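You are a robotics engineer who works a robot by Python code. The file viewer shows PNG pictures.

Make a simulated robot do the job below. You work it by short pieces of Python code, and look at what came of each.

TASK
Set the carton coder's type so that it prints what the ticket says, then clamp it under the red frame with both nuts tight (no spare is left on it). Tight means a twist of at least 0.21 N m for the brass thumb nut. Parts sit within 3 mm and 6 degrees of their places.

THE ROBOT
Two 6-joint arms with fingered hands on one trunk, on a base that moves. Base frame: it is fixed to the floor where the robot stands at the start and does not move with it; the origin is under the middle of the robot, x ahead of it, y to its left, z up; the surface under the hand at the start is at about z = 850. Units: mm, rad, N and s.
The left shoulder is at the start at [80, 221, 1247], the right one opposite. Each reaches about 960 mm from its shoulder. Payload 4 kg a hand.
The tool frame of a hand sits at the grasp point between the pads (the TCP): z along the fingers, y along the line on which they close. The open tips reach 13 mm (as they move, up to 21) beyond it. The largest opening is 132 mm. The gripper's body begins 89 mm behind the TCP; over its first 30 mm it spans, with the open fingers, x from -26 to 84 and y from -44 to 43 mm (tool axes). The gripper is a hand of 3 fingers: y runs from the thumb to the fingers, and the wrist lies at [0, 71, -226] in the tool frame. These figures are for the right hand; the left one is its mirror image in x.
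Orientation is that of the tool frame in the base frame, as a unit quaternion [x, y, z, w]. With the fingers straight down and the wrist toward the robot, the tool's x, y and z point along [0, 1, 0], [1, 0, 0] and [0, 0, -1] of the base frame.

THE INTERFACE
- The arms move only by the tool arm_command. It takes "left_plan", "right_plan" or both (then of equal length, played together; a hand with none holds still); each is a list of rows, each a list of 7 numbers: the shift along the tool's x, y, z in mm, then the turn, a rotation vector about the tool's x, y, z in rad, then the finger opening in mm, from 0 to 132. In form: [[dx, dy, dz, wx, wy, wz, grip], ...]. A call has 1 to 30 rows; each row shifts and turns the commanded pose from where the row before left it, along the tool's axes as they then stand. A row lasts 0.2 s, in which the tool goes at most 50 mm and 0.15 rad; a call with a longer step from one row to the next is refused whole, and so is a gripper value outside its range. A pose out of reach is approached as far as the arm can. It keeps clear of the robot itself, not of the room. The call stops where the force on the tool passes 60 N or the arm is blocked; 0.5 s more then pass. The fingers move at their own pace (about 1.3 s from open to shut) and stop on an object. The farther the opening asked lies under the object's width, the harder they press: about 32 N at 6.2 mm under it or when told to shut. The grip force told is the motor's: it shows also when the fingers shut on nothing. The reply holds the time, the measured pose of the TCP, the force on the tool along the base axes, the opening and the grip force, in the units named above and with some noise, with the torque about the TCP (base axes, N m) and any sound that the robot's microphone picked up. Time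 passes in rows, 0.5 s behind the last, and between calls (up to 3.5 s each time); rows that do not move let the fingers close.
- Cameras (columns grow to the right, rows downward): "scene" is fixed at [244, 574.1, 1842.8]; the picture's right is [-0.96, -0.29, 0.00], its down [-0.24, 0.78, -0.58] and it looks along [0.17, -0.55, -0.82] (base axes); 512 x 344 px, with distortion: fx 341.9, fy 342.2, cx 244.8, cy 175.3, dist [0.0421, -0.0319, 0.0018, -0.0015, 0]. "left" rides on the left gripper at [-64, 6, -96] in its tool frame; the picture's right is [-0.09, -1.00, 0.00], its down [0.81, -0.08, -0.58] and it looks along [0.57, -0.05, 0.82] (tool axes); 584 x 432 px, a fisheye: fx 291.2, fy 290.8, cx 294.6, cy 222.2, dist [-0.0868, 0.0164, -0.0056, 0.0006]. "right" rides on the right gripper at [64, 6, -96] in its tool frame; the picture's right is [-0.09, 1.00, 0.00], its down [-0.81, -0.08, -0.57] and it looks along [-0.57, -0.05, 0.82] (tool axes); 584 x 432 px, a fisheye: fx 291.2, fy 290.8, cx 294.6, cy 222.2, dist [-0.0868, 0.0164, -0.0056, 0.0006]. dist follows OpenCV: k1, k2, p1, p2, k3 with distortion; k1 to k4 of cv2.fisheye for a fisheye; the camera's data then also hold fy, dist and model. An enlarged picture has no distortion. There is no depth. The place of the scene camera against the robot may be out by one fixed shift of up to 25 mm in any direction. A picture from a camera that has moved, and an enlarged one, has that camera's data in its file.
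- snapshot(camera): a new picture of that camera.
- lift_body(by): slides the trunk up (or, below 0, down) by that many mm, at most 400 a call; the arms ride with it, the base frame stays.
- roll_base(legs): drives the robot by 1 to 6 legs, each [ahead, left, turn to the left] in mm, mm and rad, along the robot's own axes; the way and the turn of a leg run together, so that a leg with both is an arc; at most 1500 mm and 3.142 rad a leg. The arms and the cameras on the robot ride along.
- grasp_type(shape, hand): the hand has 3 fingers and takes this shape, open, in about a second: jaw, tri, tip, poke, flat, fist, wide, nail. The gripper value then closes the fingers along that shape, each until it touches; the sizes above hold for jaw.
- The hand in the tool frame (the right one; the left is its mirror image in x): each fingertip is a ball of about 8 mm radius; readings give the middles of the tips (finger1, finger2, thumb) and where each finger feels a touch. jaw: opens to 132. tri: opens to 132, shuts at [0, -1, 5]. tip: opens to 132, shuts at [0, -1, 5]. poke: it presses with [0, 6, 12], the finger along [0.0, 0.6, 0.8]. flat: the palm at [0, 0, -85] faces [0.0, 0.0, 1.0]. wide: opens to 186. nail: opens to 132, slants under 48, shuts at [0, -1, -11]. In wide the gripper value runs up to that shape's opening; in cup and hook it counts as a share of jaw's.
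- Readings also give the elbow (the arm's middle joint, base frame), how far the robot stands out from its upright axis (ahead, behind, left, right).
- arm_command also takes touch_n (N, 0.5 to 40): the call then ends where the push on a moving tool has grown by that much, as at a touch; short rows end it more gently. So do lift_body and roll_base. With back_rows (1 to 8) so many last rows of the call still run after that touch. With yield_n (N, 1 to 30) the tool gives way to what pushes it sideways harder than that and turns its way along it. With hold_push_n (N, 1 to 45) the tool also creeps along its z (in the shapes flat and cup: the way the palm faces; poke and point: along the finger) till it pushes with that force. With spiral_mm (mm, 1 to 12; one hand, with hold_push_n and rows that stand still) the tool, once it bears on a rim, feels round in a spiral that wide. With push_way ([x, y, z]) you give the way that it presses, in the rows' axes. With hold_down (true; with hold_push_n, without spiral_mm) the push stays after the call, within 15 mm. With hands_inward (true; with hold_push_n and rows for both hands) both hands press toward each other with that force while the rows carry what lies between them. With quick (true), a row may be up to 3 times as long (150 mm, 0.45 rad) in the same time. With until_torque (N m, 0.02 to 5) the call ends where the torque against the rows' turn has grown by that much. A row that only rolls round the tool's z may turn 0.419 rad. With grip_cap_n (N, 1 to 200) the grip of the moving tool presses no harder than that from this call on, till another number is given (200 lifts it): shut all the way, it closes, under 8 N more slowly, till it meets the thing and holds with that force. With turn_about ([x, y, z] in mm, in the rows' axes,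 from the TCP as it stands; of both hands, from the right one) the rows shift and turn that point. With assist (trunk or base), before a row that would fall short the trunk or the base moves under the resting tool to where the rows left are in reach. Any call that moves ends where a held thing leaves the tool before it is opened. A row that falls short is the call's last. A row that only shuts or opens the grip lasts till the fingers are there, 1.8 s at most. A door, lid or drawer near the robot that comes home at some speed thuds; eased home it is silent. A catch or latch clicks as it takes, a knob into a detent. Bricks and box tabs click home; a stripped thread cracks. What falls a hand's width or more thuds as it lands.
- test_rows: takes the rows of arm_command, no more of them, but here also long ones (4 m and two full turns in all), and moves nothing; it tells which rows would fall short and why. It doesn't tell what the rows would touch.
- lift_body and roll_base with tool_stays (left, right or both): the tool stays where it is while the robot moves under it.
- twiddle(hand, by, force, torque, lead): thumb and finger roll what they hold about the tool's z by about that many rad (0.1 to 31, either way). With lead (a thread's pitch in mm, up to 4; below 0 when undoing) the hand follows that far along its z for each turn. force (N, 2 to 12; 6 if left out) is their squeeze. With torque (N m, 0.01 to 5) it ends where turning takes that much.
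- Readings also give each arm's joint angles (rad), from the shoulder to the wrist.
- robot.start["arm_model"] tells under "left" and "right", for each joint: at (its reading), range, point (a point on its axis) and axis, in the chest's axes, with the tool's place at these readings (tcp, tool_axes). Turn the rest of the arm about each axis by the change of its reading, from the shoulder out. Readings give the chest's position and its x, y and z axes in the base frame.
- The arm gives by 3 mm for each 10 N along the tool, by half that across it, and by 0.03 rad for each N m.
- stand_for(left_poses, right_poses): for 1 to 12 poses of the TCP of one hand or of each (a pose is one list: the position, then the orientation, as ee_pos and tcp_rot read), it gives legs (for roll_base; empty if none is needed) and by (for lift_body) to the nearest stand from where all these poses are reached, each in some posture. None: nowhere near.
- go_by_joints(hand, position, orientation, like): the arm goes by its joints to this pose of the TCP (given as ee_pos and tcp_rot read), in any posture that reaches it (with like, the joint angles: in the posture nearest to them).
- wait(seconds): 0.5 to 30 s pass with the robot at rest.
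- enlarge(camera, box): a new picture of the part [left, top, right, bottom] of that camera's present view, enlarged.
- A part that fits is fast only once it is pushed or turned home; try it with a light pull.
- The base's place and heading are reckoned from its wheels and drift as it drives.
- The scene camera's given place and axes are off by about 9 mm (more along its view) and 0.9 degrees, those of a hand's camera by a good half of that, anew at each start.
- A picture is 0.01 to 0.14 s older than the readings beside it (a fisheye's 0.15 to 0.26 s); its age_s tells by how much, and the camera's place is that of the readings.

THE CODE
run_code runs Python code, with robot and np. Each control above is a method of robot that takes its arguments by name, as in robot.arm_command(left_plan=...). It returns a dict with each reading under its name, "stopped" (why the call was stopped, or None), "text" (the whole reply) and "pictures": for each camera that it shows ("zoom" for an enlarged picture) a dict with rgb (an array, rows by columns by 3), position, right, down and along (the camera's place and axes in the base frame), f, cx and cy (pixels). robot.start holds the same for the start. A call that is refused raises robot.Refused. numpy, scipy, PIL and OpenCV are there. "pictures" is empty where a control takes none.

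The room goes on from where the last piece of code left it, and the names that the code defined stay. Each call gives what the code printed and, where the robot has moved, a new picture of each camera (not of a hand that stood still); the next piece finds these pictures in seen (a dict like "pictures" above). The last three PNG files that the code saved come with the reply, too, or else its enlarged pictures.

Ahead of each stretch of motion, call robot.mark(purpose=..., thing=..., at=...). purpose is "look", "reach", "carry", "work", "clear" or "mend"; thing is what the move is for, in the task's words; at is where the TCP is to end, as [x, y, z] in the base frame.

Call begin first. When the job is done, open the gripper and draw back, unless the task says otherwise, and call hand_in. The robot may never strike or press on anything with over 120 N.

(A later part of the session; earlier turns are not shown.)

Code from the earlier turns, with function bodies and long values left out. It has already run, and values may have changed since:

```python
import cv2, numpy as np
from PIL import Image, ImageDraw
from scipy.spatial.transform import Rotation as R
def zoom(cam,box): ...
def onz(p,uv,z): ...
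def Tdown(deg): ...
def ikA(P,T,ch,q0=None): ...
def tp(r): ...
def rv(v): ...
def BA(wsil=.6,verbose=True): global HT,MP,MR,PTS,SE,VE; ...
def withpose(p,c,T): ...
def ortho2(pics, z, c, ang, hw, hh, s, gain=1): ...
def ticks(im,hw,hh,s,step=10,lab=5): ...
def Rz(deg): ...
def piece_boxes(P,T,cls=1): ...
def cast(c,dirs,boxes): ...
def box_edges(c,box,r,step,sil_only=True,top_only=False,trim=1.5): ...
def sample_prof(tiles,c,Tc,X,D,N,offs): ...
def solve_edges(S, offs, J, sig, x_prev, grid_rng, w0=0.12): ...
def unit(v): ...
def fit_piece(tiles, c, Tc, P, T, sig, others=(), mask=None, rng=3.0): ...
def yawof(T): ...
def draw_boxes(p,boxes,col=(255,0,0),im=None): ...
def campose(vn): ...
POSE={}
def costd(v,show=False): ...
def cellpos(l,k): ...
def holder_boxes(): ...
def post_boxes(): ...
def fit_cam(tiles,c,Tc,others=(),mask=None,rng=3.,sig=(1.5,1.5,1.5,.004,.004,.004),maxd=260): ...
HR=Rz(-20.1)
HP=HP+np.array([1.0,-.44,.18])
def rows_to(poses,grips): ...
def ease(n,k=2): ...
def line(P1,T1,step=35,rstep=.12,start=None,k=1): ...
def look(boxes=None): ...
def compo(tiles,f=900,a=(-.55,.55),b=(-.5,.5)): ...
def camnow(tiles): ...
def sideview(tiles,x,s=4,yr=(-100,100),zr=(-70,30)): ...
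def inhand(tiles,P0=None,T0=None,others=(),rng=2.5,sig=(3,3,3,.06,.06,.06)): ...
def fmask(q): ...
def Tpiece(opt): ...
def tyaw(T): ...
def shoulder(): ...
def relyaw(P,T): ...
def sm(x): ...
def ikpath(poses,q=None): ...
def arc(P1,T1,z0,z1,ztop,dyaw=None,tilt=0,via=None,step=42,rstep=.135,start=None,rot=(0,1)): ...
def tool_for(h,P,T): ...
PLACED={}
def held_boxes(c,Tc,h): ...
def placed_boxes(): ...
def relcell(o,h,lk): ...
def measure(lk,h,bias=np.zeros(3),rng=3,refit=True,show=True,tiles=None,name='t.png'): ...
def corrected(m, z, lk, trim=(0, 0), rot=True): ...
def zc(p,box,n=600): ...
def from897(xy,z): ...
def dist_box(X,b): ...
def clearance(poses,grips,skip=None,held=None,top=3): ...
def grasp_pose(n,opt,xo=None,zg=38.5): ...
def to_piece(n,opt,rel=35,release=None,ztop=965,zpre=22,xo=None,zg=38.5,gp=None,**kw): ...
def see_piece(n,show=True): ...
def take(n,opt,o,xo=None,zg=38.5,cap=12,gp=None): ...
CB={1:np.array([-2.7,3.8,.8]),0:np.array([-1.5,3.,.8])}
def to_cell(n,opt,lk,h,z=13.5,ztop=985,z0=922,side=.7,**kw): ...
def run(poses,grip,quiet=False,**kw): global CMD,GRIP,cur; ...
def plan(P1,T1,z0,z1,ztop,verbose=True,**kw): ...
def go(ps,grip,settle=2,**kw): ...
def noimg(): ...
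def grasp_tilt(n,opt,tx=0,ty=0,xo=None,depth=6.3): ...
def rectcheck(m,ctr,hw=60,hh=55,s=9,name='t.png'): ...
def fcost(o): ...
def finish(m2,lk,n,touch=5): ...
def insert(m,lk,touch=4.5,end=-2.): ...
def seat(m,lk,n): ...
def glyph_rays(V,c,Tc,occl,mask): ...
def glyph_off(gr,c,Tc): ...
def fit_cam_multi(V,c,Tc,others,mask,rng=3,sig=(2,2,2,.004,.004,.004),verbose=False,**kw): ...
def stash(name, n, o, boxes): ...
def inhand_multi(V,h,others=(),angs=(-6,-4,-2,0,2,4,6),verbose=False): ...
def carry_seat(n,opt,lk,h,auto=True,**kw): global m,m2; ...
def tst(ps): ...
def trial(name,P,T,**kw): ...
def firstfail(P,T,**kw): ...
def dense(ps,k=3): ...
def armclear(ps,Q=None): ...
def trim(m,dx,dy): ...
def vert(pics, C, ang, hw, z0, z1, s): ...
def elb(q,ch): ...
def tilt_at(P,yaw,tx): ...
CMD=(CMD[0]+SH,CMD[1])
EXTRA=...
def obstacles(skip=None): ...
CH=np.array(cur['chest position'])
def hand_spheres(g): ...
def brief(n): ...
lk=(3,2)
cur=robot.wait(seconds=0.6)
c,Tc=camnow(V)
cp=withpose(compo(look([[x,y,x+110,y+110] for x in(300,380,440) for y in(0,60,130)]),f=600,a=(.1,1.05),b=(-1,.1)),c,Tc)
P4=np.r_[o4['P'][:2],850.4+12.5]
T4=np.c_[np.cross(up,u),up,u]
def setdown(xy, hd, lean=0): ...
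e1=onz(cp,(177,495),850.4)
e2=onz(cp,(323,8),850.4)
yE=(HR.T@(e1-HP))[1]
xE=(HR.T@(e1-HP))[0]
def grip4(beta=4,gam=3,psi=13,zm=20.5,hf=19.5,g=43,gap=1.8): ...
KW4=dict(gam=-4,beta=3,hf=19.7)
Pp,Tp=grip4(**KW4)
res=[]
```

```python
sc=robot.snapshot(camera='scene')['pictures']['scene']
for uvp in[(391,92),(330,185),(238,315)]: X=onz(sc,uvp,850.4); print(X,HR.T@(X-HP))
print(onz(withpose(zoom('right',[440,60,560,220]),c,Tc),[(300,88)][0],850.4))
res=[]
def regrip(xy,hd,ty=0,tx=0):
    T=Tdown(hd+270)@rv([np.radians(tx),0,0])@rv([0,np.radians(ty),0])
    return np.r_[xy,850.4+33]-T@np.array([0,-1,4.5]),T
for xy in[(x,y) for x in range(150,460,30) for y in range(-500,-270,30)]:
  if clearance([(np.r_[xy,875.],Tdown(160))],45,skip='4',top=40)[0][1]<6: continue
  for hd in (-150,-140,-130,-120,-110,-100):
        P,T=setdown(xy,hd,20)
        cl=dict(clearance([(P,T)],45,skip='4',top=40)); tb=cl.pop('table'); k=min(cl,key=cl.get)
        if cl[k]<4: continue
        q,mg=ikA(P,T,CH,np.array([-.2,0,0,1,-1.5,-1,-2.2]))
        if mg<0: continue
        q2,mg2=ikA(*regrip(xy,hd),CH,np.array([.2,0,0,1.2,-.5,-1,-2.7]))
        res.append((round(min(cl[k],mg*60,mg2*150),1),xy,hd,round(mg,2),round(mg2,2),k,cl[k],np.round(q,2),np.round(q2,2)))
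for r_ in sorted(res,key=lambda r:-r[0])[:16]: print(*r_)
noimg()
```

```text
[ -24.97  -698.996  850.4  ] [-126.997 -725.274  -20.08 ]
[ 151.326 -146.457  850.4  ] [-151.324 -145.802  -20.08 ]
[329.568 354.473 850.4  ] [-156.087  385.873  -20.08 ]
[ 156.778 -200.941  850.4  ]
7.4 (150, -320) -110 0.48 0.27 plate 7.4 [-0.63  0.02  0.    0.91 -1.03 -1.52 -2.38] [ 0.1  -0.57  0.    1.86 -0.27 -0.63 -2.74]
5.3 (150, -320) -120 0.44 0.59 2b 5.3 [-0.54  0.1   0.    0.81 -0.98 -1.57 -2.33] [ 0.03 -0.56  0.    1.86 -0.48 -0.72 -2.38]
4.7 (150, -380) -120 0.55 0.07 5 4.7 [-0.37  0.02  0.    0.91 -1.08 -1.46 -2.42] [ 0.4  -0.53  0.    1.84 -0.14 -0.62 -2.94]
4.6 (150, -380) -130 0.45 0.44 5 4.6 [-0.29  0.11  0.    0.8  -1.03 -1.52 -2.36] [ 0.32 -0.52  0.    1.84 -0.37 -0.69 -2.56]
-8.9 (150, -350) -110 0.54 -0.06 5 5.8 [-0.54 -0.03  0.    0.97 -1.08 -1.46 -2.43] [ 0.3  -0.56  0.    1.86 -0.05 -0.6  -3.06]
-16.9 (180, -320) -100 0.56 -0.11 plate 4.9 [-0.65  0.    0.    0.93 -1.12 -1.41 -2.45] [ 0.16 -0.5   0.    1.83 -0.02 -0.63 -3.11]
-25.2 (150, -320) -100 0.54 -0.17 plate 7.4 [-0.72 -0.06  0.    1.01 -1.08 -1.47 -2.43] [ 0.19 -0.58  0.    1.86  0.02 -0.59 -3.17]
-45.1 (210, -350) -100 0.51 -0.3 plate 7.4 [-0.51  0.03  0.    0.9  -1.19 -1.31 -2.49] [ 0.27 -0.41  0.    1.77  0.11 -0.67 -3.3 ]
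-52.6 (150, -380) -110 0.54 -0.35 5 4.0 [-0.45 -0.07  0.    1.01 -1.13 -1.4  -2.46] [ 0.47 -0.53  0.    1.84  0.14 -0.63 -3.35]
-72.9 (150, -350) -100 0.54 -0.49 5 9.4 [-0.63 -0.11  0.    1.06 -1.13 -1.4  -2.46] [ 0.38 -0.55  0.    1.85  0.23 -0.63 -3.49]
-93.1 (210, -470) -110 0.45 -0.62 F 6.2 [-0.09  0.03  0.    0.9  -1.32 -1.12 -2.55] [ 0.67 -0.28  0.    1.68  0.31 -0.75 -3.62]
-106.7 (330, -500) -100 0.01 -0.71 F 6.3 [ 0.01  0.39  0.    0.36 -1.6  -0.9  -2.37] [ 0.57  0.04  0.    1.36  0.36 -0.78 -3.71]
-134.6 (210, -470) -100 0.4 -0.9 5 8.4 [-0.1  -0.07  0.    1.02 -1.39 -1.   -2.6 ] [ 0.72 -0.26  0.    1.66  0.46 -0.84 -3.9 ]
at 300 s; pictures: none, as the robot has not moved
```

```python
res=[]
for xy in[(x,y) for x in (130,145,160,175) for y in (-335,-320,-305,-290,-275)]:
  for hd in (-115,-105,-95,-85):
        P,T=setdown(xy,hd,20)
        cl=dict(clearance([(P,T)],47,skip='4',top=40)); tb=cl.pop('table'); k=min(cl,key=cl.get)
        if cl[k]<6: continue
        q,mg=ikA(P,T,CH,np.array([-.2,0,0,1,-1.5,-1,-2.2]))
        if mg<0: continue
        m2_=[ikA(*regrip(xy,hd,ty,tx),CH,np.array([.2,-.5,0,1.8,-.5,-1,-2.7]))[1] for tx,ty in[(0,0),(0,8),(0,-8),(6,0),(-6,0)]]
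        cl2=clearance([regrip(xy,hd)],42,skip='4',top=1)
        res.append((round(min(cl[k],mg*60,max(m2_)*150),1),xy,hd,round(mg,2),np.round(m2_,2),k,cl[k],cl2,round((HR.T@(np.r_[xy,0]-HP))[0]),np.round(elb(q,CH))))
for r_ in sorted(res,key=lambda r:-r[0])[:16]: print(*r_)
```

```text
9.5 (130, -320) -95 0.53 [-0.46  0.06 -0.83 -0.64 -0.36] plate 10.1 [('table', 20.5)] -112 [  66. -232. -376.]
8.1 (145, -335) -115 0.48 [ 0.3   0.58 -0.14  0.51  0.18] plate 8.1 [('5', 16.9)] -92 [ 116. -196. -374.]
8.0 (130, -335) -105 0.51 [-0.18  0.29 -0.63 -0.21 -0.17] plate 8.0 [('5', 17.1)] -107 [  79. -218. -377.]
7.4 (130, -320) -115 0.43 [ 0.46  0.57 -0.02  0.49  0.29] plate 7.4 [('table', 20.5)] -112 [ 110. -196. -374.]
7.4 (130, -320) -105 0.48 [ 0.02  0.44 -0.49  0.12 -0.03] plate 7.4 [('table', 20.5)] -112 [  86. -212. -376.]
7.4 (130, -305) -115 0.41 [0.54 0.58 0.2  0.5  0.43] plate 7.4 [('table', 20.5)] -117 [ 117. -189. -373.]
7.4 (130, -305) -105 0.45 [ 0.23  0.55 -0.31  0.43  0.12] plate 7.4 [('table', 20.5)] -117 [  93. -204. -376.]
7.4 (145, -335) -105 0.53 [-0.13  0.28 -0.54 -0.12 -0.13] plate 7.4 [('table', 20.5)] -92 [  89. -211. -376.]
7.4 (145, -320) -115 0.45 [0.46 0.61 0.04 0.53 0.3 ] plate 7.4 [('table', 20.5)] -98 [ 122. -189. -372.]
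7.4 (145, -320) -105 0.5 [ 0.05  0.42 -0.41  0.15 -0.01] plate 7.4 [('table', 20.5)] -98 [  96. -205. -376.]
7.4 (145, -320) -95 0.56 [-0.4   0.06 -0.75 -0.55 -0.33] plate 7.4 [('table', 20.5)] -98 [  73. -224. -377.]
7.4 (145, -305) -115 0.43 [0.57 0.62 0.24 0.53 0.42] plate 7.4 [('table', 20.5)] -103 [ 130. -182. -371.]
7.4 (160, -335) -115 0.5 [ 0.32  0.56 -0.07  0.51  0.2 ] plate 7.4 [('table', 20.5)] -78 [ 129. -190. -372.]
7.4 (160, -335) -105 0.56 [-0.09  0.27 -0.47 -0.06 -0.1 ] plate 7.4 [('table', 20.5)] -78 [ 100. -204. -376.]
7.4 (160, -320) -115 0.47 [0.46 0.65 0.09 0.57 0.31] 2b 7.4 [('table', 20.5)] -84 [ 136. -183. -370.]
7.4 (160, -320) -105 0.53 [ 0.07  0.4  -0.34  0.17  0.01] plate 7.4 [('table', 20.5)] -84 [ 107. -197. -375.]
at 300 s; pictures: none, as the robot has not moved
```

```python
Pp,Tp=grip4(**KW4); Pg=P4+T4@Pp; Tg=T4@Tp
BI=np.array([0.,0,0])
ps,mg=plan(Pg+[0,0,26],Tg,CMD[0][2],930,965,tilts=(0,))
print(tst(ps),clearance(ps,43,top=4),len(ps))
cl=clearance(ps,43,top=1)
if mg>0 and cl[0][1]>3:
    robot.mark(purpose='mend',thing='fallen type 4',at=Pg.tolist())
    r=go(ps,43,settle=3)
    V=look([[x,y,x+110,y+110] for x in(190,280) for y in(95,185)])
    c,Tc=CMD[0]+CMD[1]@MP,CMD[1]@MR
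    o4=fit_piece(V,c,Tc,P4,T4,(4,4,3,.01,.01,.05),mask=fmask,others=piece_boxes(POSE['F']['P'],POSE['F']['T']),rng=4)
    print(o4['P']-P4,R.from_matrix(o4['T']@T4.T).as_rotvec(True),o4['inl'],o4['rms'],o4['n'])
    cp=withpose(compo(V,f=1000,a=(-.35,.35),b=(-.45,.25)),c,Tc)
    Image.fromarray(draw_boxes(cp,piece_boxes(o4['P'],o4['T'])+[EXTRA['plate'][0]])).save('a.png')
```

```text
rows 5 dyaw -4 tilt 0 margin 0.21 at 2 max dq 0.15
every row is in reach [('4', 11.0), ('F', 15.1), ('plate', 18.0), ('table', 30.3)] 5
t 301.5 stop: None pos [ 275.  -316.4  898.1] off [-0.445 -2.772 -0.727] rot [ -2.  -4. -13.] F [0.1, -0.4, -0.4] w 41.8 g 0.0
[0.283 2.686 0.962] [ 0.09  -0.134  0.671] 0.9833887043189369 0.026120807595335874 301
at 301 s; pictures: scene, right, a.png
```

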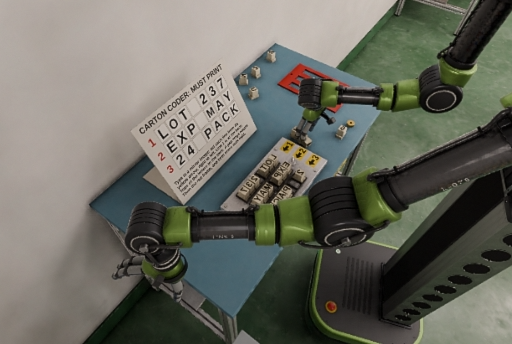

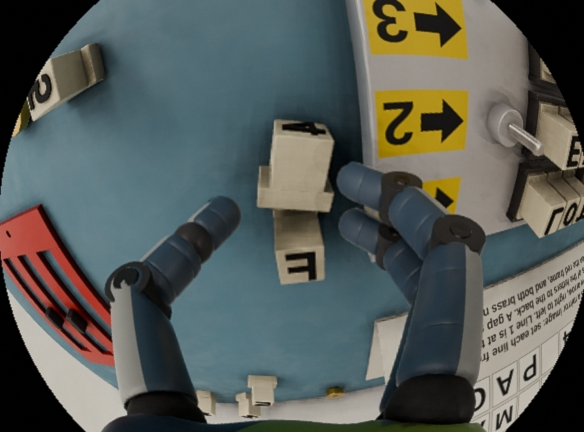

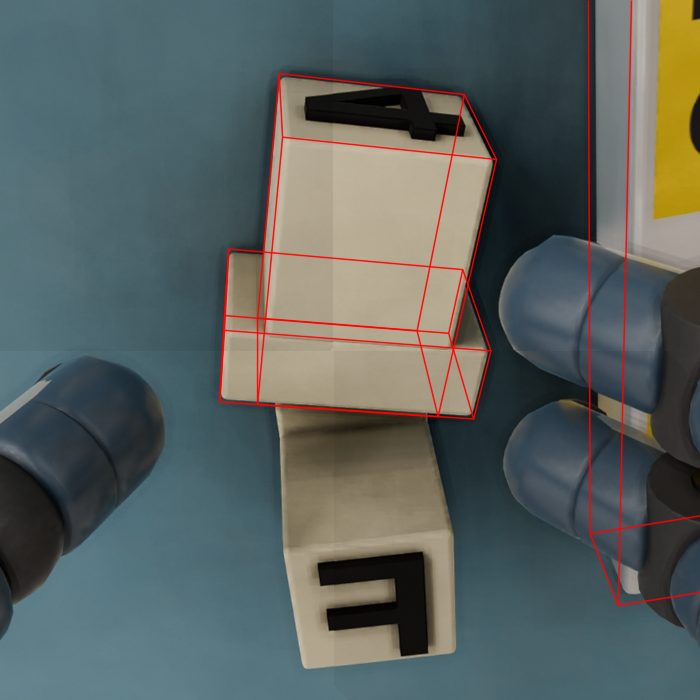

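```python
Image.fromarray(cp['rgb'][0:330,520:700]).resize((540,990),Image.LANCZOS).save('a.png')
g_=cp['rgb'].astype(float).mean(2)
for v in(20,100,200):
    pr=g_[v-3:v+4,570:670].mean(0); print(v,np.round(pr[::3]).astype(int).tolist())
print(cur['right_fingertips'])
dz=o4['P'][2]-P4[2]
for uvp,z in[((596,20),850.4),((596,200),850.4),((634,20),870.4),((632,200),870.4)]:
    X=onz(cp,uvp,z+dz); print(HR.T@(X-HP),yE,o4['T'].T@(X-o4['P']))
```

```text
20 [61, 60, 59, 60, 58, 52, 43, 42, 34, 122, 125, 126, 126, 128, 130, 131, 131, 133, 132, 133, 136, 159, 160, 177, 175, 170, 155, 148, 147, 144, 126, 123, 124, 124]
100 [56, 56, 56, 55, 53, 47, 37, 35, 32, 115, 120, 122, 123, 123, 124, 126, 126, 127, 128, 127, 137, 139, 156, 167, 166, 156, 151, 147, 147, 123, 115, 116, 117, 116]
200 [33, 34, 35, 35, 37, 34, 27, 29, 30, 102, 109, 112, 113, 114, 115, 119, 122, 122, 122, 122, 142, 146, 171, 174, 165, 154, 151, 151, 124, 115, 114, 114, 114, 114]
[[12.6, 29.3, 5.0], [-11.9, 29.2, 5.5], [-0.8, -30.6, 4.6]]
[  -5.509 -215.05   -19.118] -215.93873460307557 [-30.228 -12.531  52.297]
[  21.855 -215.009  -19.118] -215.93873460307557 [-37.914 -12.576  26.035]
[ -10.833 -215.809    0.882] -215.93873460307557 [-28.065   7.479  57.178]
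[  12.896 -215.493    0.882] -215.93873460307557 [-34.999   7.439  34.483]
at 301 s; pictures: a.png
```

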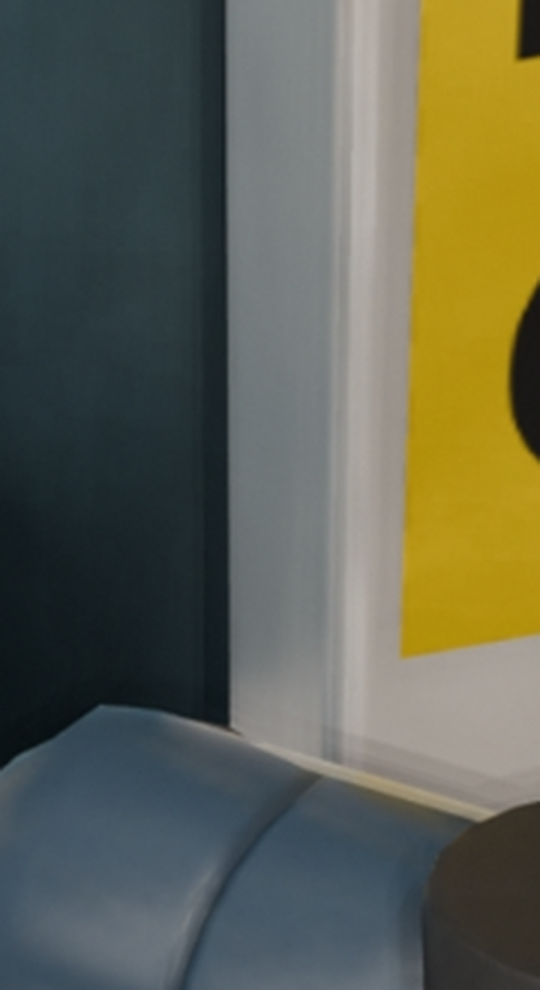

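```python
T4c=Rz(yawof(np.c_[o4['T'][:,2],o4['T'][:,0],o4['T'][:,1]])-yawof(np.c_[T4[:,2],T4[:,0],T4[:,1]]))@T4
Pg=o4['P']+T4c@Pp; Tg=T4c@Tp
ps=[(Pg+[0,0,z],Tg) for z in(18,10,4,0,0,0)]
r=run(ps,43,touch_n=3)
V=look([[x,y,x+110,y+110] for x in(190,280) for y in(95,185)])
hh=fit_piece(V,MP,MR,-Tp.T@Pp,Tp.T,(2,2,2,.02,.02,.03),mask=fmask,rng=2.5)
tips=np.array(cur['right_fingertips'])
print(hh['inl'],hh['n'],np.round((tips-hh['P'])@hh['T']+[0,12.5,0],1),cur.get('right_touch'))
cp=withpose(compo(V,f=1000,a=(-.35,.35),b=(-.45,.25)),MP,MR)
Image.fromarray(draw_boxes(cp,piece_boxes(hh['P'],hh['T']))).save('a.png')
```

```text
t 303.2 stop: None pos [ 275.7 -312.9  875. ] off [ 0.041 -1.806  1.211] rot [ -1.  -0. -10.] F [-0.6, 1.0, -0.1] w 41.8 g 0.0
1.0 294 [[-23.9  19.9  33. ]
 [-29.4  20.6   9.2]
 [ 31.2  16.9   6.1]] None
at 303 s; pictures: scene, right, a.png
```

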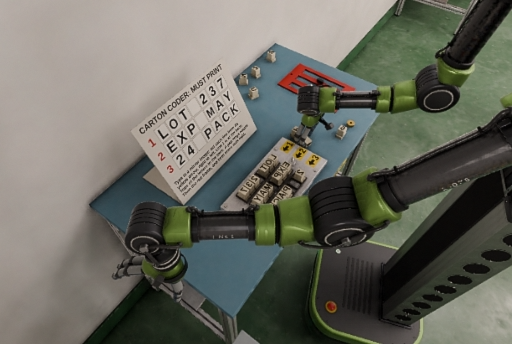

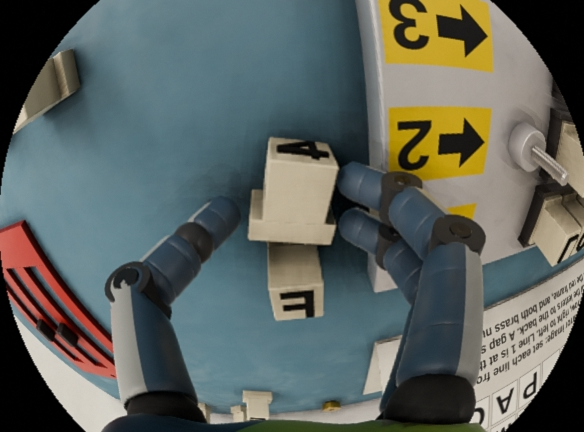

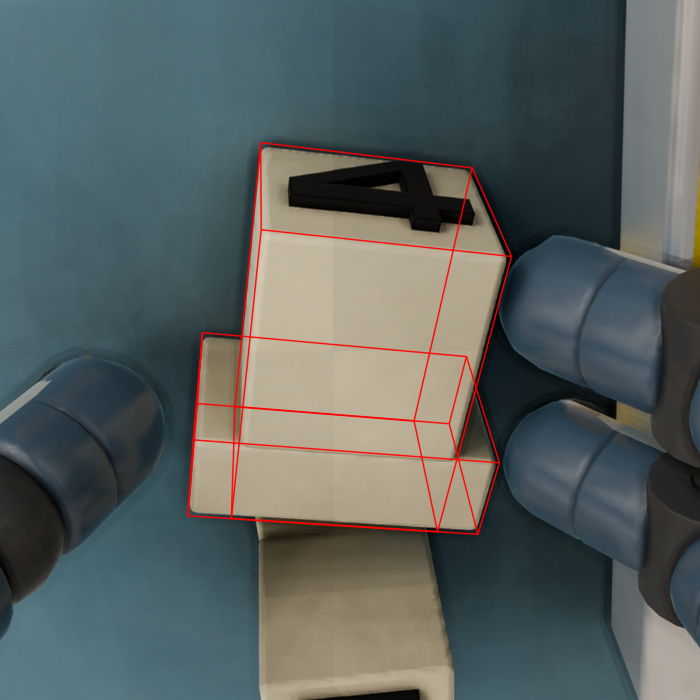

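```python
r=run([CMD],0,grip_cap_n=11)
print(cur['right_fingertips'],cur.get('right_touch'))
V=look([[x,y,x+110,y+110] for x in(190,280) for y in(95,185)])
hh=fit_piece(V,MP,MR,hh['P'],hh['T'],(2,2,2,.04,.04,.04),mask=fmask,rng=2.5)
tips=np.array(cur['right_fingertips'])
print(hh['inl'],hh['n'],np.round((tips-hh['P'])@hh['T']+[0,12.5,0],1),R.from_matrix(hh['T']@Tp).as_rotvec(True))
cp=withpose(compo(V,f=1000,a=(-.35,.35),b=(-.45,.25)),MP,MR)
Image.fromarray(draw_boxes(cp,piece_boxes(hh['P'],hh['T']))).save('a.png')
```

```text
t 304.6 stop: None pos [ 275.5 -313.   874.8] off [-0.159 -1.906  1.011] rot [ -1.  -0. -10.] F [-0.4, 0.9, 0.0] w 32.7 g 11.6
[[12.0, 24.1, 5.5], [-12.1, 24.5, 4.3], [0.2, -23.9, 3.8]] [[12.9, 19.2, 4.2], [-9.7, 18.2, 4.8], [-1.8, -18.1, 4.4]]
1.0 225 [[-20.1  18.1  31.1]
 [-24.9  20.7   7.6]
 [ 24.8  16.9  10.2]] [ 0.135  0.253 -1.984]
at 305 s; pictures: scene, right, a.png
```

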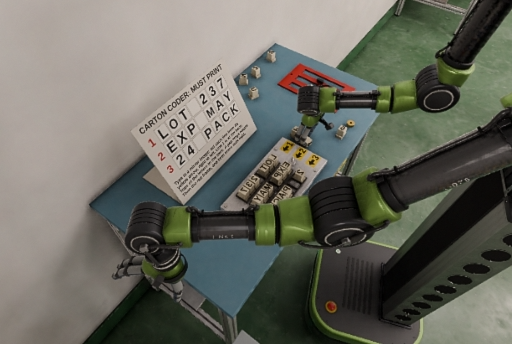

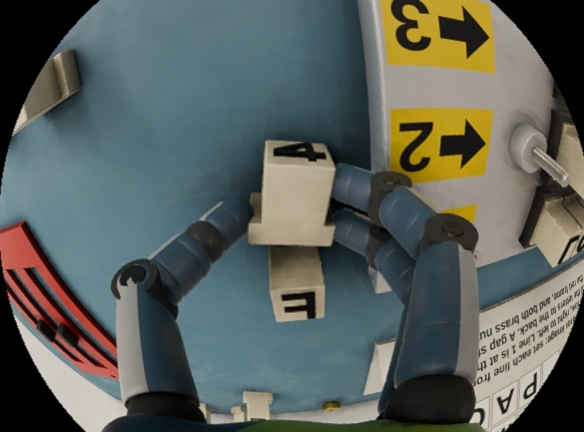

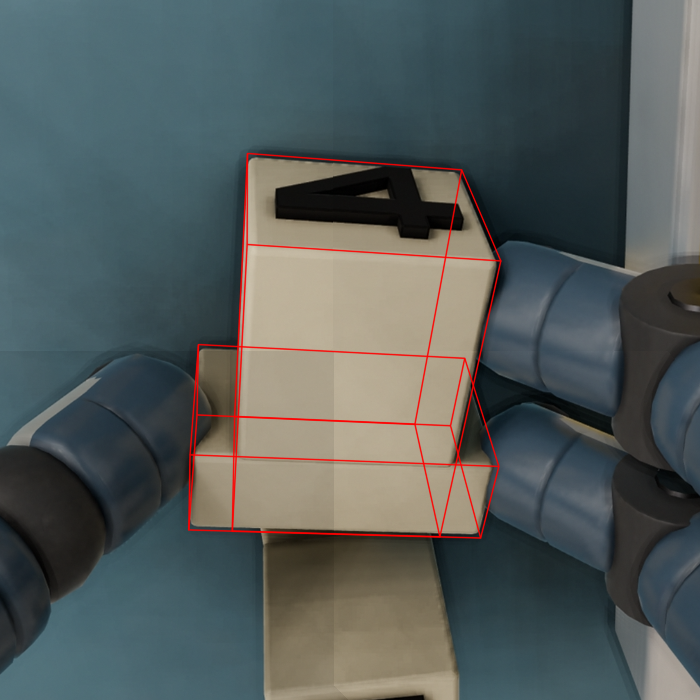

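```python
Tp=hh['T'].T; Pp=-Tp@hh['P']
from scipy.spatial.transform import Slerp
def swing(P1,T1,lift,ztop,zend,n=None,step=35,rstep=.135,rot=(0,1),start=None,c1=(0,0),c2=(0,0)):
    P0,T0=start or CMD
    A=P0+[0,0,lift]; B=np.array(P1)+[0,0,zend]
    C1=np.r_[A[:2]+c1,ztop]; C2=np.r_[B[:2]+c2,ztop]
    sl=Slerp([0,1],R.from_matrix([T0,T1]))
    D=[(P0+(A-P0)*u,T0) for u in np.linspace(0,1,12)[:-1]]
    for u in np.linspace(0,1,160):
        p=(1-u)**3*A+3*u*(1-u)**2*C1+3*u*u*(1-u)*C2+u**3*B
        D.append((p,sl(float(np.clip(sm((u-rot[0])/(rot[1]-rot[0])),0,1))).as_matrix()))
    D+=[(B+(np.array(P1)-B)*u,T1) for u in np.linspace(0,1,12)[1:]]
    Ps=np.array([p for p,_ in D]); Rs=R.from_matrix([t for _,t in D])
    dp=np.linalg.norm(np.diff(Ps,axis=0),axis=1); dr=(Rs[1:]*Rs[:-1].inv()).magnitude()
    m=np.r_[0,np.cumsum(np.maximum(dp/step,dr/rstep)+1e-9)]
    n=2
    while np.diff(np.r_[0,ease(n,1)]).max()*m[-1]>1: n+=1
    s=np.minimum(ease(n,1)*m[-1],m[-1]); Rm=Slerp(m,Rs)(s).as_matrix()
    out=[(np.array([np.interp(a,m,Ps[:,i]) for i in range(3)]),t) for a,t in zip(s,Rm)]
    out[-1]=(np.array(P1,float),T1); return out
XY4,HD4,LEAN=(135,-330),-109,20
Ps,Ts=setdown(XY4,HD4,LEAN)
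ps=swing(Ps+[0,0,10],Ts,28,950,14)
Q=ikpath(ps); print(len(ps),Q[:,7].min(),np.abs(np.diff(Q[:,:7],axis=0)).max(),[round(elb(q[:7],CH)[1]) for q in Q[::3]])
print(tst(ps)); print(clearance(dense(ps[2:]),33,skip='4',held=hh,top=6)); print(clearance([(Ps,Ts)],45,skip='4',top=6))
box=np.array([(x,y,z) for x in(-26,84) for y in(-44,43) for z in(-89,-119)]); W=Ps+box@Ts.T
print(np.round(np.c_[(W-HP)@HR][:,:2],0).tolist(),W[:,2]-850.4)
print(ikA(*regrip(XY4,HD4,6),CH,Q[-1,:7]))
```

```text
18 0.1825682441337262 0.1243563591152752 [-220, -218, -215, -213, -215, -221]
every row is in reach
[('table', 10.0), ('5', 11.4), ('F', 12.1), ('plate', 17.9), ('2b', 44.5), ('posts', 64.5)]
[('table', 6.0), ('plate', 9.4), ('5', 12.6), ('2b', 40.2), ('posts', 60.5), ('F', 75.7)]
[[-58.0, -227.0], [-56.0, -200.0], [-143.0, -229.0], [-141.0, -201.0], [-37.0, -269.0], [-35.0, -242.0], [-122.0, -271.0], [-120.0, -243.0]] [ 22.597  33.914  40.672  51.989 121.873 133.19  139.949 151.266]
(array([ 0.026, -0.591,  0.   ,  1.868, -0.447, -0.669, -2.611]), np.float64(0.39133824006588824))
at 305 s; pictures: scene
```

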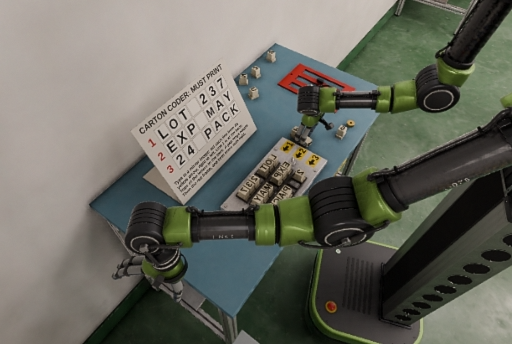

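```python
robot.mark(purpose='mend',thing='fallen type 4',at=Ps.tolist())
r=go(ps,0,settle=0,grip_cap_n=10)
if not r['stopped']:
    r=run([(Ps+[0,0,z],Ts) for z in(6,3,0,-3,-5)],0,touch_n=2)
print(cur['right_fingertips'],cur.get('right_touch'))
V=look([[x,y,x+110,y+110] for x in(190,280) for y in(95,185)])
h2=fit_piece(V,MP,MR,hh['P'],hh['T'],(2,2,2,.05,.05,.05),mask=fmask,rng=2.5)
tips=np.array(cur['right_fingertips'])
P_,T_=tp(cur)
print(h2['inl'],h2['n'],np.round((tips-h2['P'])@h2['T']+[0,12.5,0],1),R.from_matrix(h2['T']@Tp).as_rotvec(True))
print('piece',P_+T_@h2['P'],(T_@h2['T'])[:,2],np.degrees(np.arccos((T_@h2['T'])[2,2])), (P_+(h2['P']+np.array([[19,-12.5,0],[-19,-12.5,0]])@h2['T'].T)@T_.T))
cp=withpose(compo(V,f=1000,a=(-.35,.35),b=(-.45,.25)),MP,MR)
Image.fromarray(draw_boxes(cp,piece_boxes(h2['P'],h2['T']))).save('a.png')
```

```text
t 308.9 stop: None pos [ 138.4 -329.2  882.5] off [ 0.643 -2.026  0.47 ] rot [ -0.  -4. -11.] F [-0.1, -0.2, -0.3] w 32.4 g 10.1
t 310.5 stop: stopped in row 5 (right hand): touch pos [ 139.3 -326.8  871.2] off [1.543 0.374 4.17 ] rot [  2.  -4. -11.] F [0.1, 0.3, -0.5] w 33.0 g 10.3
[[12.6, 23.4, 4.6], [-11.6, 23.8, 5.3], [-0.5, -24.9, 3.4]] [[13.1, 17.6, 4.0], [-10.1, 19.6, 4.7], [-1.1, -17.7, 4.1]]
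1.0 224 [[-19.8  18.2  31.3]
 [-24.5  19.5   7.6]
 [ 25.4  17.4   9.8]] [-0.679  1.76  -0.719]
piece [ 136.344 -330.603  853.875] [-0.094 -0.301  0.949] 18.4041548784937 [[ 150.202 -348.141  849.681]
 [ 114.415 -335.373  850.183]]
at 310 s; pictures: scene, right, a.png
```

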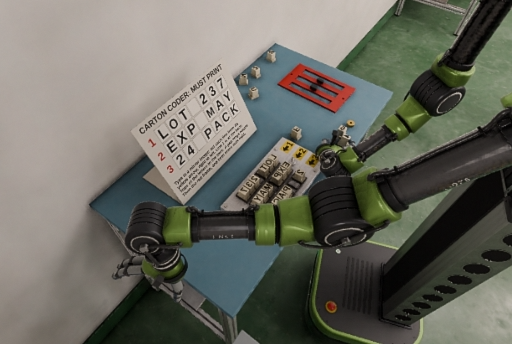

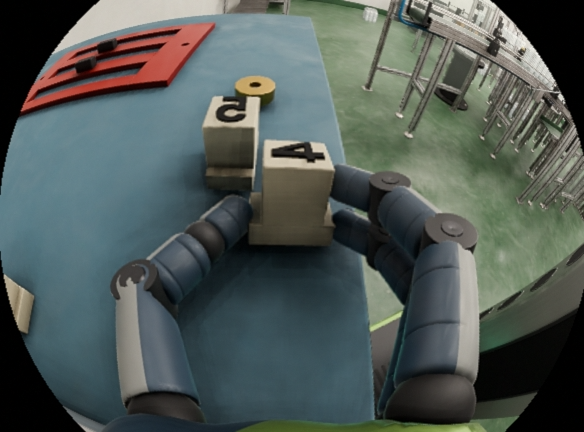

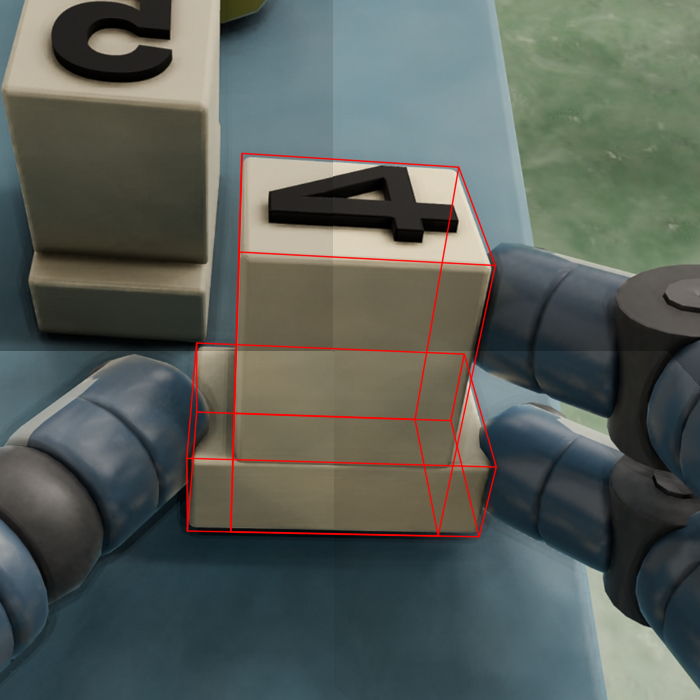

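```python
r=run([CMD]*4,46)
V=look([[x,y,x+110,y+110] for x in(190,280) for y in(95,185)])
c,Tc=CMD[0]+CMD[1]@MP,CMD[1]@MR
Tw=CMD[1]@h2['T']; Pw=CMD[0]+CMD[1]@h2['P']; edge=Pw+Tw@[0,-12.5,0]; Tu=Rz(yawof(Tw)); Pu=edge+Tu@[0,12.5,0]
o=fit_piece(V,c,Tc,Pu,Tu,(4,4,2,.01,.01,.06),mask=fmask,others=piece_boxes(POSE['5']['P'],POSE['5']['T']),rng=3)
print(Pu,o['P'],yawof(o['T']),o['T'][:,2],o['inl'],o['n'])
cp=withpose(compo(V,f=1000,a=(-.35,.35),b=(-.45,.25)),c,Tc)
Image.fromarray(draw_boxes(cp,piece_boxes(o['P'],o['T']))).save('a.png')
```

```text
t 313.0 stop: None pos [ 137.9 -327.5  871. ] off [ 0.143 -0.326 -0.2  ] rot [ -0.  -4. -11.] F [-0.3, 0.6, 0.8] w 45.8 g 0.1
[ 134.92  -330.433  849.988] [ 135.735 -327.967  850.038] -19.101767448035513 [ 0.008 -0.007  1.   ] 1.0 277
at 313 s; pictures: scene, right, a.png
```

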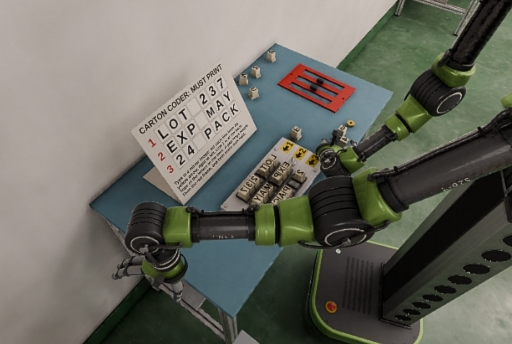

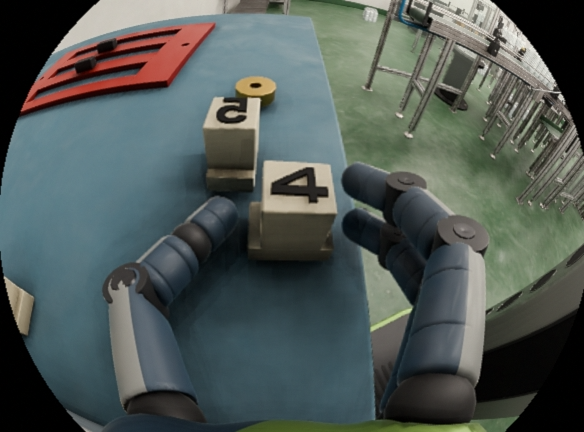

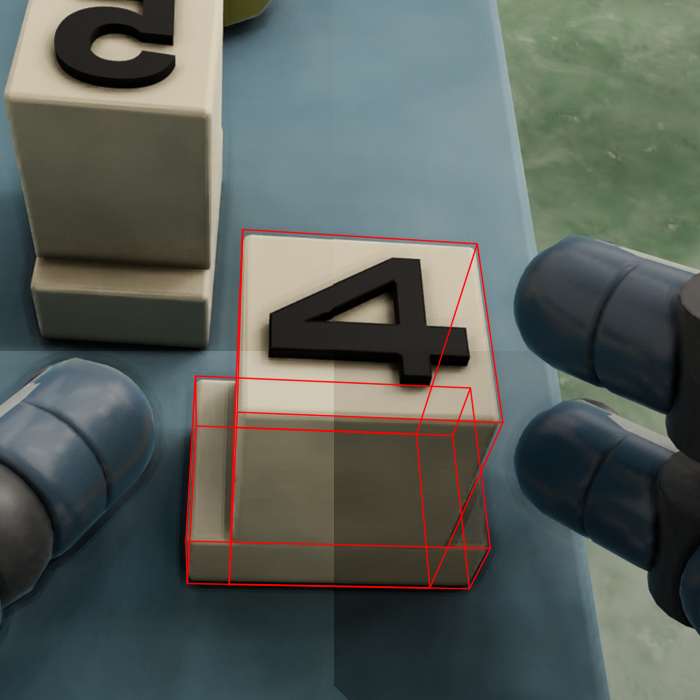

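```python
POSE['4']=dict(P=np.r_[o['P'][:2],850.4],T=Rz(yawof(o['T'])))
gp=grasp_tilt('4',1,tx=0,ty=6,xo=.4,depth=8)
sl=Slerp([0,1],R.from_matrix([CMD[1],gp[1]]))
tipc=np.array([0,0,4.5]); a0=CMD[0]+CMD[1]@tipc; a1=gp[0]+gp[1]@tipc
ps=[]
for w in ease(12,1):
    T=sl(float(min(w,1))).as_matrix(); a=a0+(a1-a0)*min(1,w*1.6)
    ps.append((a-T@tipc,T))
rows=np.array(rows_to(ps,[46]*len(ps))); print(np.linalg.norm(rows[:,3:6],axis=1).max())
Q=ikpath(ps); print(Q[:,7].min(),np.abs(np.diff(Q[:,:7],axis=0)).max())
print(tst(ps)); gs=[46]*9+[44,42,40]; cl=clearance(ps,gs,top=5); print(cl)
if cl[0][1]>2 and 'every' in tst(ps):
    robot.mark(purpose='mend',thing='fallen type 4',at=gp[0].tolist())
    r=go(ps,gs,settle=2)
    V=look([[x,y,x+110,y+110] for x in(190,280) for y in(95,185)])
    Tt=gp[1]; h=inhand(V,Tt.T@(POSE['4']['P']-gp[0]),Tt.T@POSE['4']['T'],rng=3.5)
    tips=np.array(cur['right_fingertips'])
    print(h['P'],h['inl'],np.round((np.array([[12.3,27,4.8],[-12.3,27,4.8],[0,-28,4]])-h['P'])@h['T'],1),R.from_matrix(h['T']@POSE['4']['T'].T@Tt).as_rotvec(True))
    cp=withpose(compo(V,f=1000,a=(-.35,.35),b=(-.45,.25)),MP,MR)
    Image.fromarray(draw_boxes(cp,piece_boxes(h['P'],h['T']))).save('a.png')
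```

```text
0.0989414919635937
0.4305719577035094 0.14330807267881318
every row is in reach
[('4', 4.7), ('table', 6.3), ('5', 13.1), ('plate', 14.9), ('2b', 45.8)]
t 315.9 stop: None pos [ 135.8 -326.2  886.4] off [ 0.725  0.62  -0.434] rot [-4.  3. -5.] F [0.5, 0.5, 0.1] w 40.0 g 0.2
[-3.405 -2.367 35.551] 0.9959183673469387 [[-29.3 -11.9  32.5]
 [-29.2  12.6  29.6]
 [ 25.7   0.1  31.7]] [ 0.201 -0.676 -0.283]
at 316 s; pictures: scene, right, a.png
```

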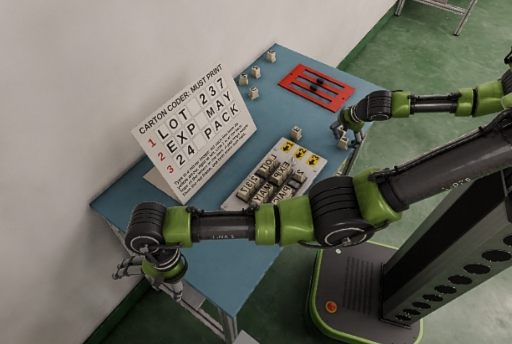

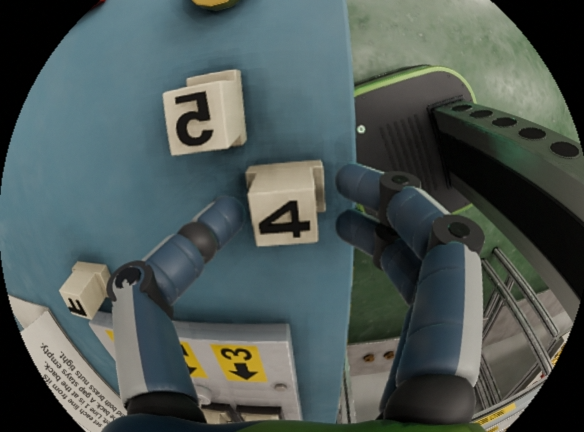

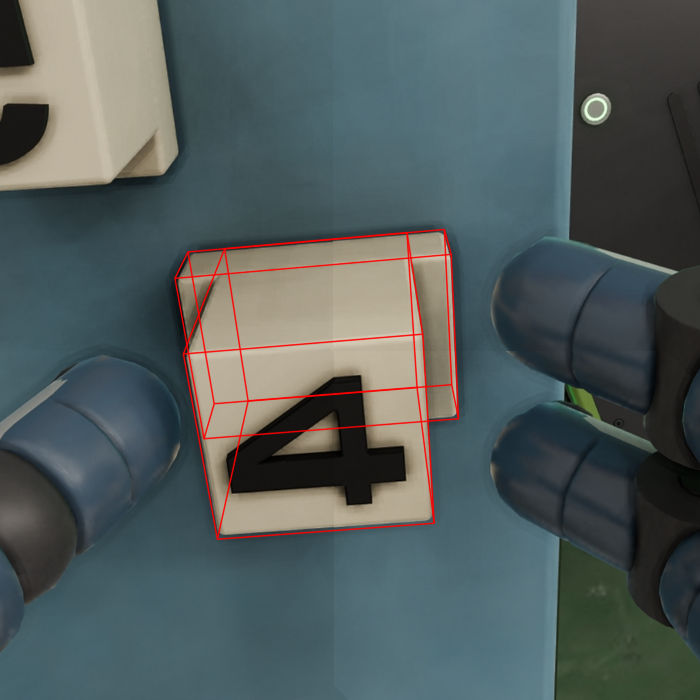

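```python
r=run([CMD],0,grip_cap_n=11)
print(cur['right_fingertips'],cur.get('right_touch'))
V=look([[x,y,x+110,y+110] for x in(190,280) for y in(95,185)])
h0=h; h=inhand(V,h['P']+[0,1.3,0],h['T'],rng=3)
print(h['P'],h['inl'],np.round((np.array([[12.3,19.8,4.8],[-12.3,19.8,4.8],[0,-19.8,4]])-h['P'])@h['T'],1),R.from_matrix(h['T']@h0['T'].T).as_rotvec(True))
EXTRA.pop('table')
Pp_,Tp_=tool_for(h,cellpos(*lk)+HR@np.array([0,1.2,44.]),HR)
ps,mg=plan(Pp_-CB[1],Tp_,925,958,975,tilts=(0,),slow=1.5)
print(tst(ps),clearance(dense(ps[1:]),25,skip='4',held=h,top=5))
noimg()
```

```text
t 317.5 stop: None pos [ 135.7 -326.3  886.3] off [ 0.625  0.52  -0.534] rot [-4.  3. -5.] F [0.2, 0.8, 0.0] w 24.4 g 11.2
[[12.4, 18.8, 5.1], [-12.5, 17.9, 4.7], [-0.7, -20.5, 2.7]] [[11.7, 13.3, 5.1], [-10.4, 13.8, 5.3], [0.2, -14.1, 3.5]]
[-3.274 -1.714 35.556] 1.0 [[-20.7 -12.3  32.7]
 [-20.7  12.2  30.2]
 [ 18.9  -0.1  31.2]] [1.284 0.754 0.27 ]
rows 11 dyaw -1 tilt 0 margin 0.38 at 1 max dq 0.15
every row is in reach [('2b', 3.6), ('5', 14.0), ('X', 21.2), ('E', 21.2), ('P2', 21.7)]
at 318 s; pictures: scene, right
```

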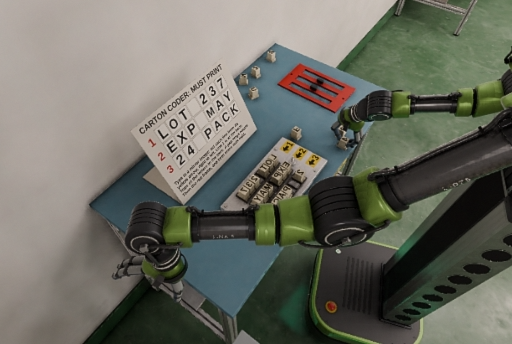

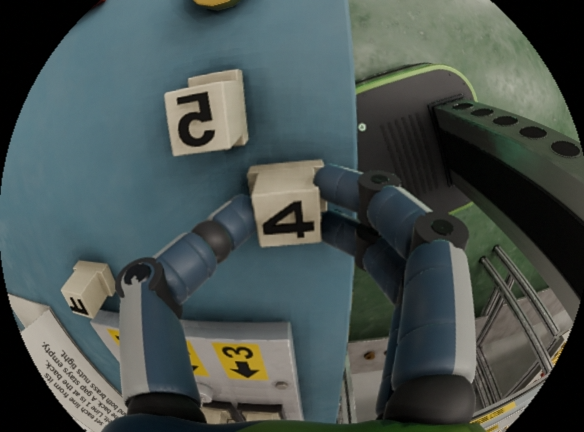

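```python
r=to_cell('4',1,lk,h,z=15,ztop=990,z0=930,side=3,z1=960,tilts=(0,))
if r and not r['stopped']:
    m=measure(lk,h,bias=CB[1],refit=(0.8,0.8,0.8,0.02,0.02,0.02),rng=3)
```

```text
rows 13 dyaw -1 tilt 0 margin 0.37 at 1 max dq 0.15
clear [('2b', 3.2), ('X', 11.9), ('P2', 15.0)]
every row is in reach
ticket 217.4 wall 451.3 {'ticket': 360.4, 'wall': 520.8}
t 320.8 stop: None pos [276.3 -96.  921.1] off [ 2.788 -0.907  0.384] rot [ -6.   1. -10.] F [-0.2, 0.3, 0.3] w 24.4 g 11.2
glyphs {'E': [-0.8, 0.6], 'A2': [0.3, -0.8], 'P1': [0.6, -0.3], 'A1': [0.6, -0.3], '2b': [-0.3, 0.9]} turn in hand [0.093 0.209 0.174] holder fit n 271 inl 0.96 rms 0.074 sd [0.549 0.358 0.293] | hand [-3.105 -1.977 35.727] n 107 inl 1.00 | REL [ 0.526  1.509 12.056] [ 0.116  0.023 -0.552] bias [ 0.315  1.466 -2.279]
at 321 s; pictures: scene, right, t.png
```

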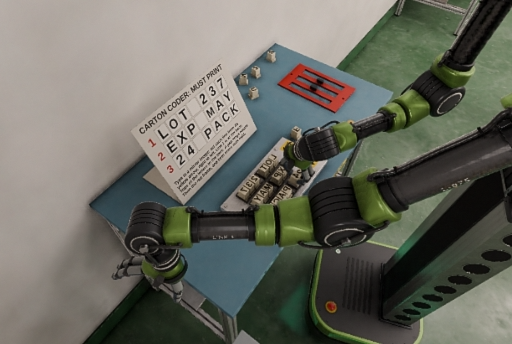

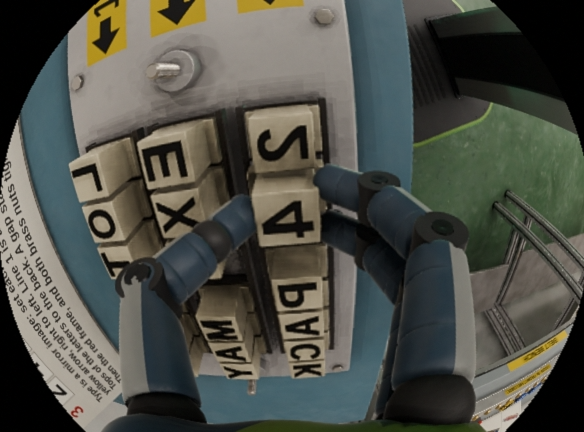

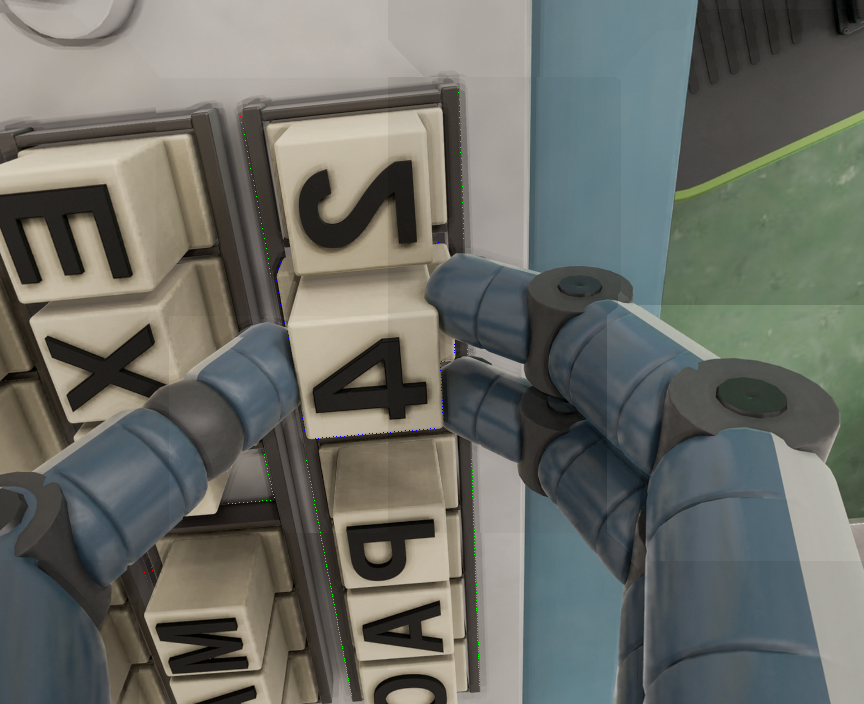

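```python
V=m['V']; hh=m['h']
Tt=m['Tt']; Pt=CMD[0]+CB[1]
c,Tc=Pt+Tt@MP,Tt@MR
for n in('2b','E','X','P1'):
    oth=held_boxes(c,Tc,hh)+[b for k_,v in PLACED.items() if k_!=n for b in piece_boxes(*v)]+holder_boxes()
    f_=fit_piece(V,c,Tc,PLACED[n][0],HR,(3,3,3,.01,.01,.02),others=oth,mask=fmask,rng=3)
    if f_: print(n,HR.T@(f_['P']-PLACED[n][0]),f_['n'],round(f_['inl'],2),f_['sd'][:3])
print('4 rel (prior cam)',HR.T@(Pt+Tt@hh['P']-cellpos(*lk)))
o_=fit_cam(V,c,Tc,held_boxes(c,Tc,hh)+placed_boxes(),fmask,rng=3,sig=(2,2,.3,.004,.004,.004))
print(relcell(o_,hh,lk)[:2],o_['inl'],o_['rms'],o_['n'])
rectcheck(m,cellpos(*lk)+HR@[0,-10,0])
```

```text
2b [-0.56   3.822  1.75 ] 227 0.92 [0.076 0.084 0.27 ]
E [-0.204  3.068 -0.03 ] 238 0.97 [0.166 0.04  0.269]
X [-0.029  2.894 -0.06 ] 75 0.59 [1.436 0.292 2.081]
P1 [-0.07   1.929  2.179] 163 0.98 [0.109 0.246 0.244]
4 rel (prior cam) [ 0.173  3.013 14.835]
(array([ 0.566,  1.288, 13.245]), array([-0.472,  0.114, -0.533])) 0.8487084870848709 0.08385542439459963 271
at 321 s; pictures: t.png
```

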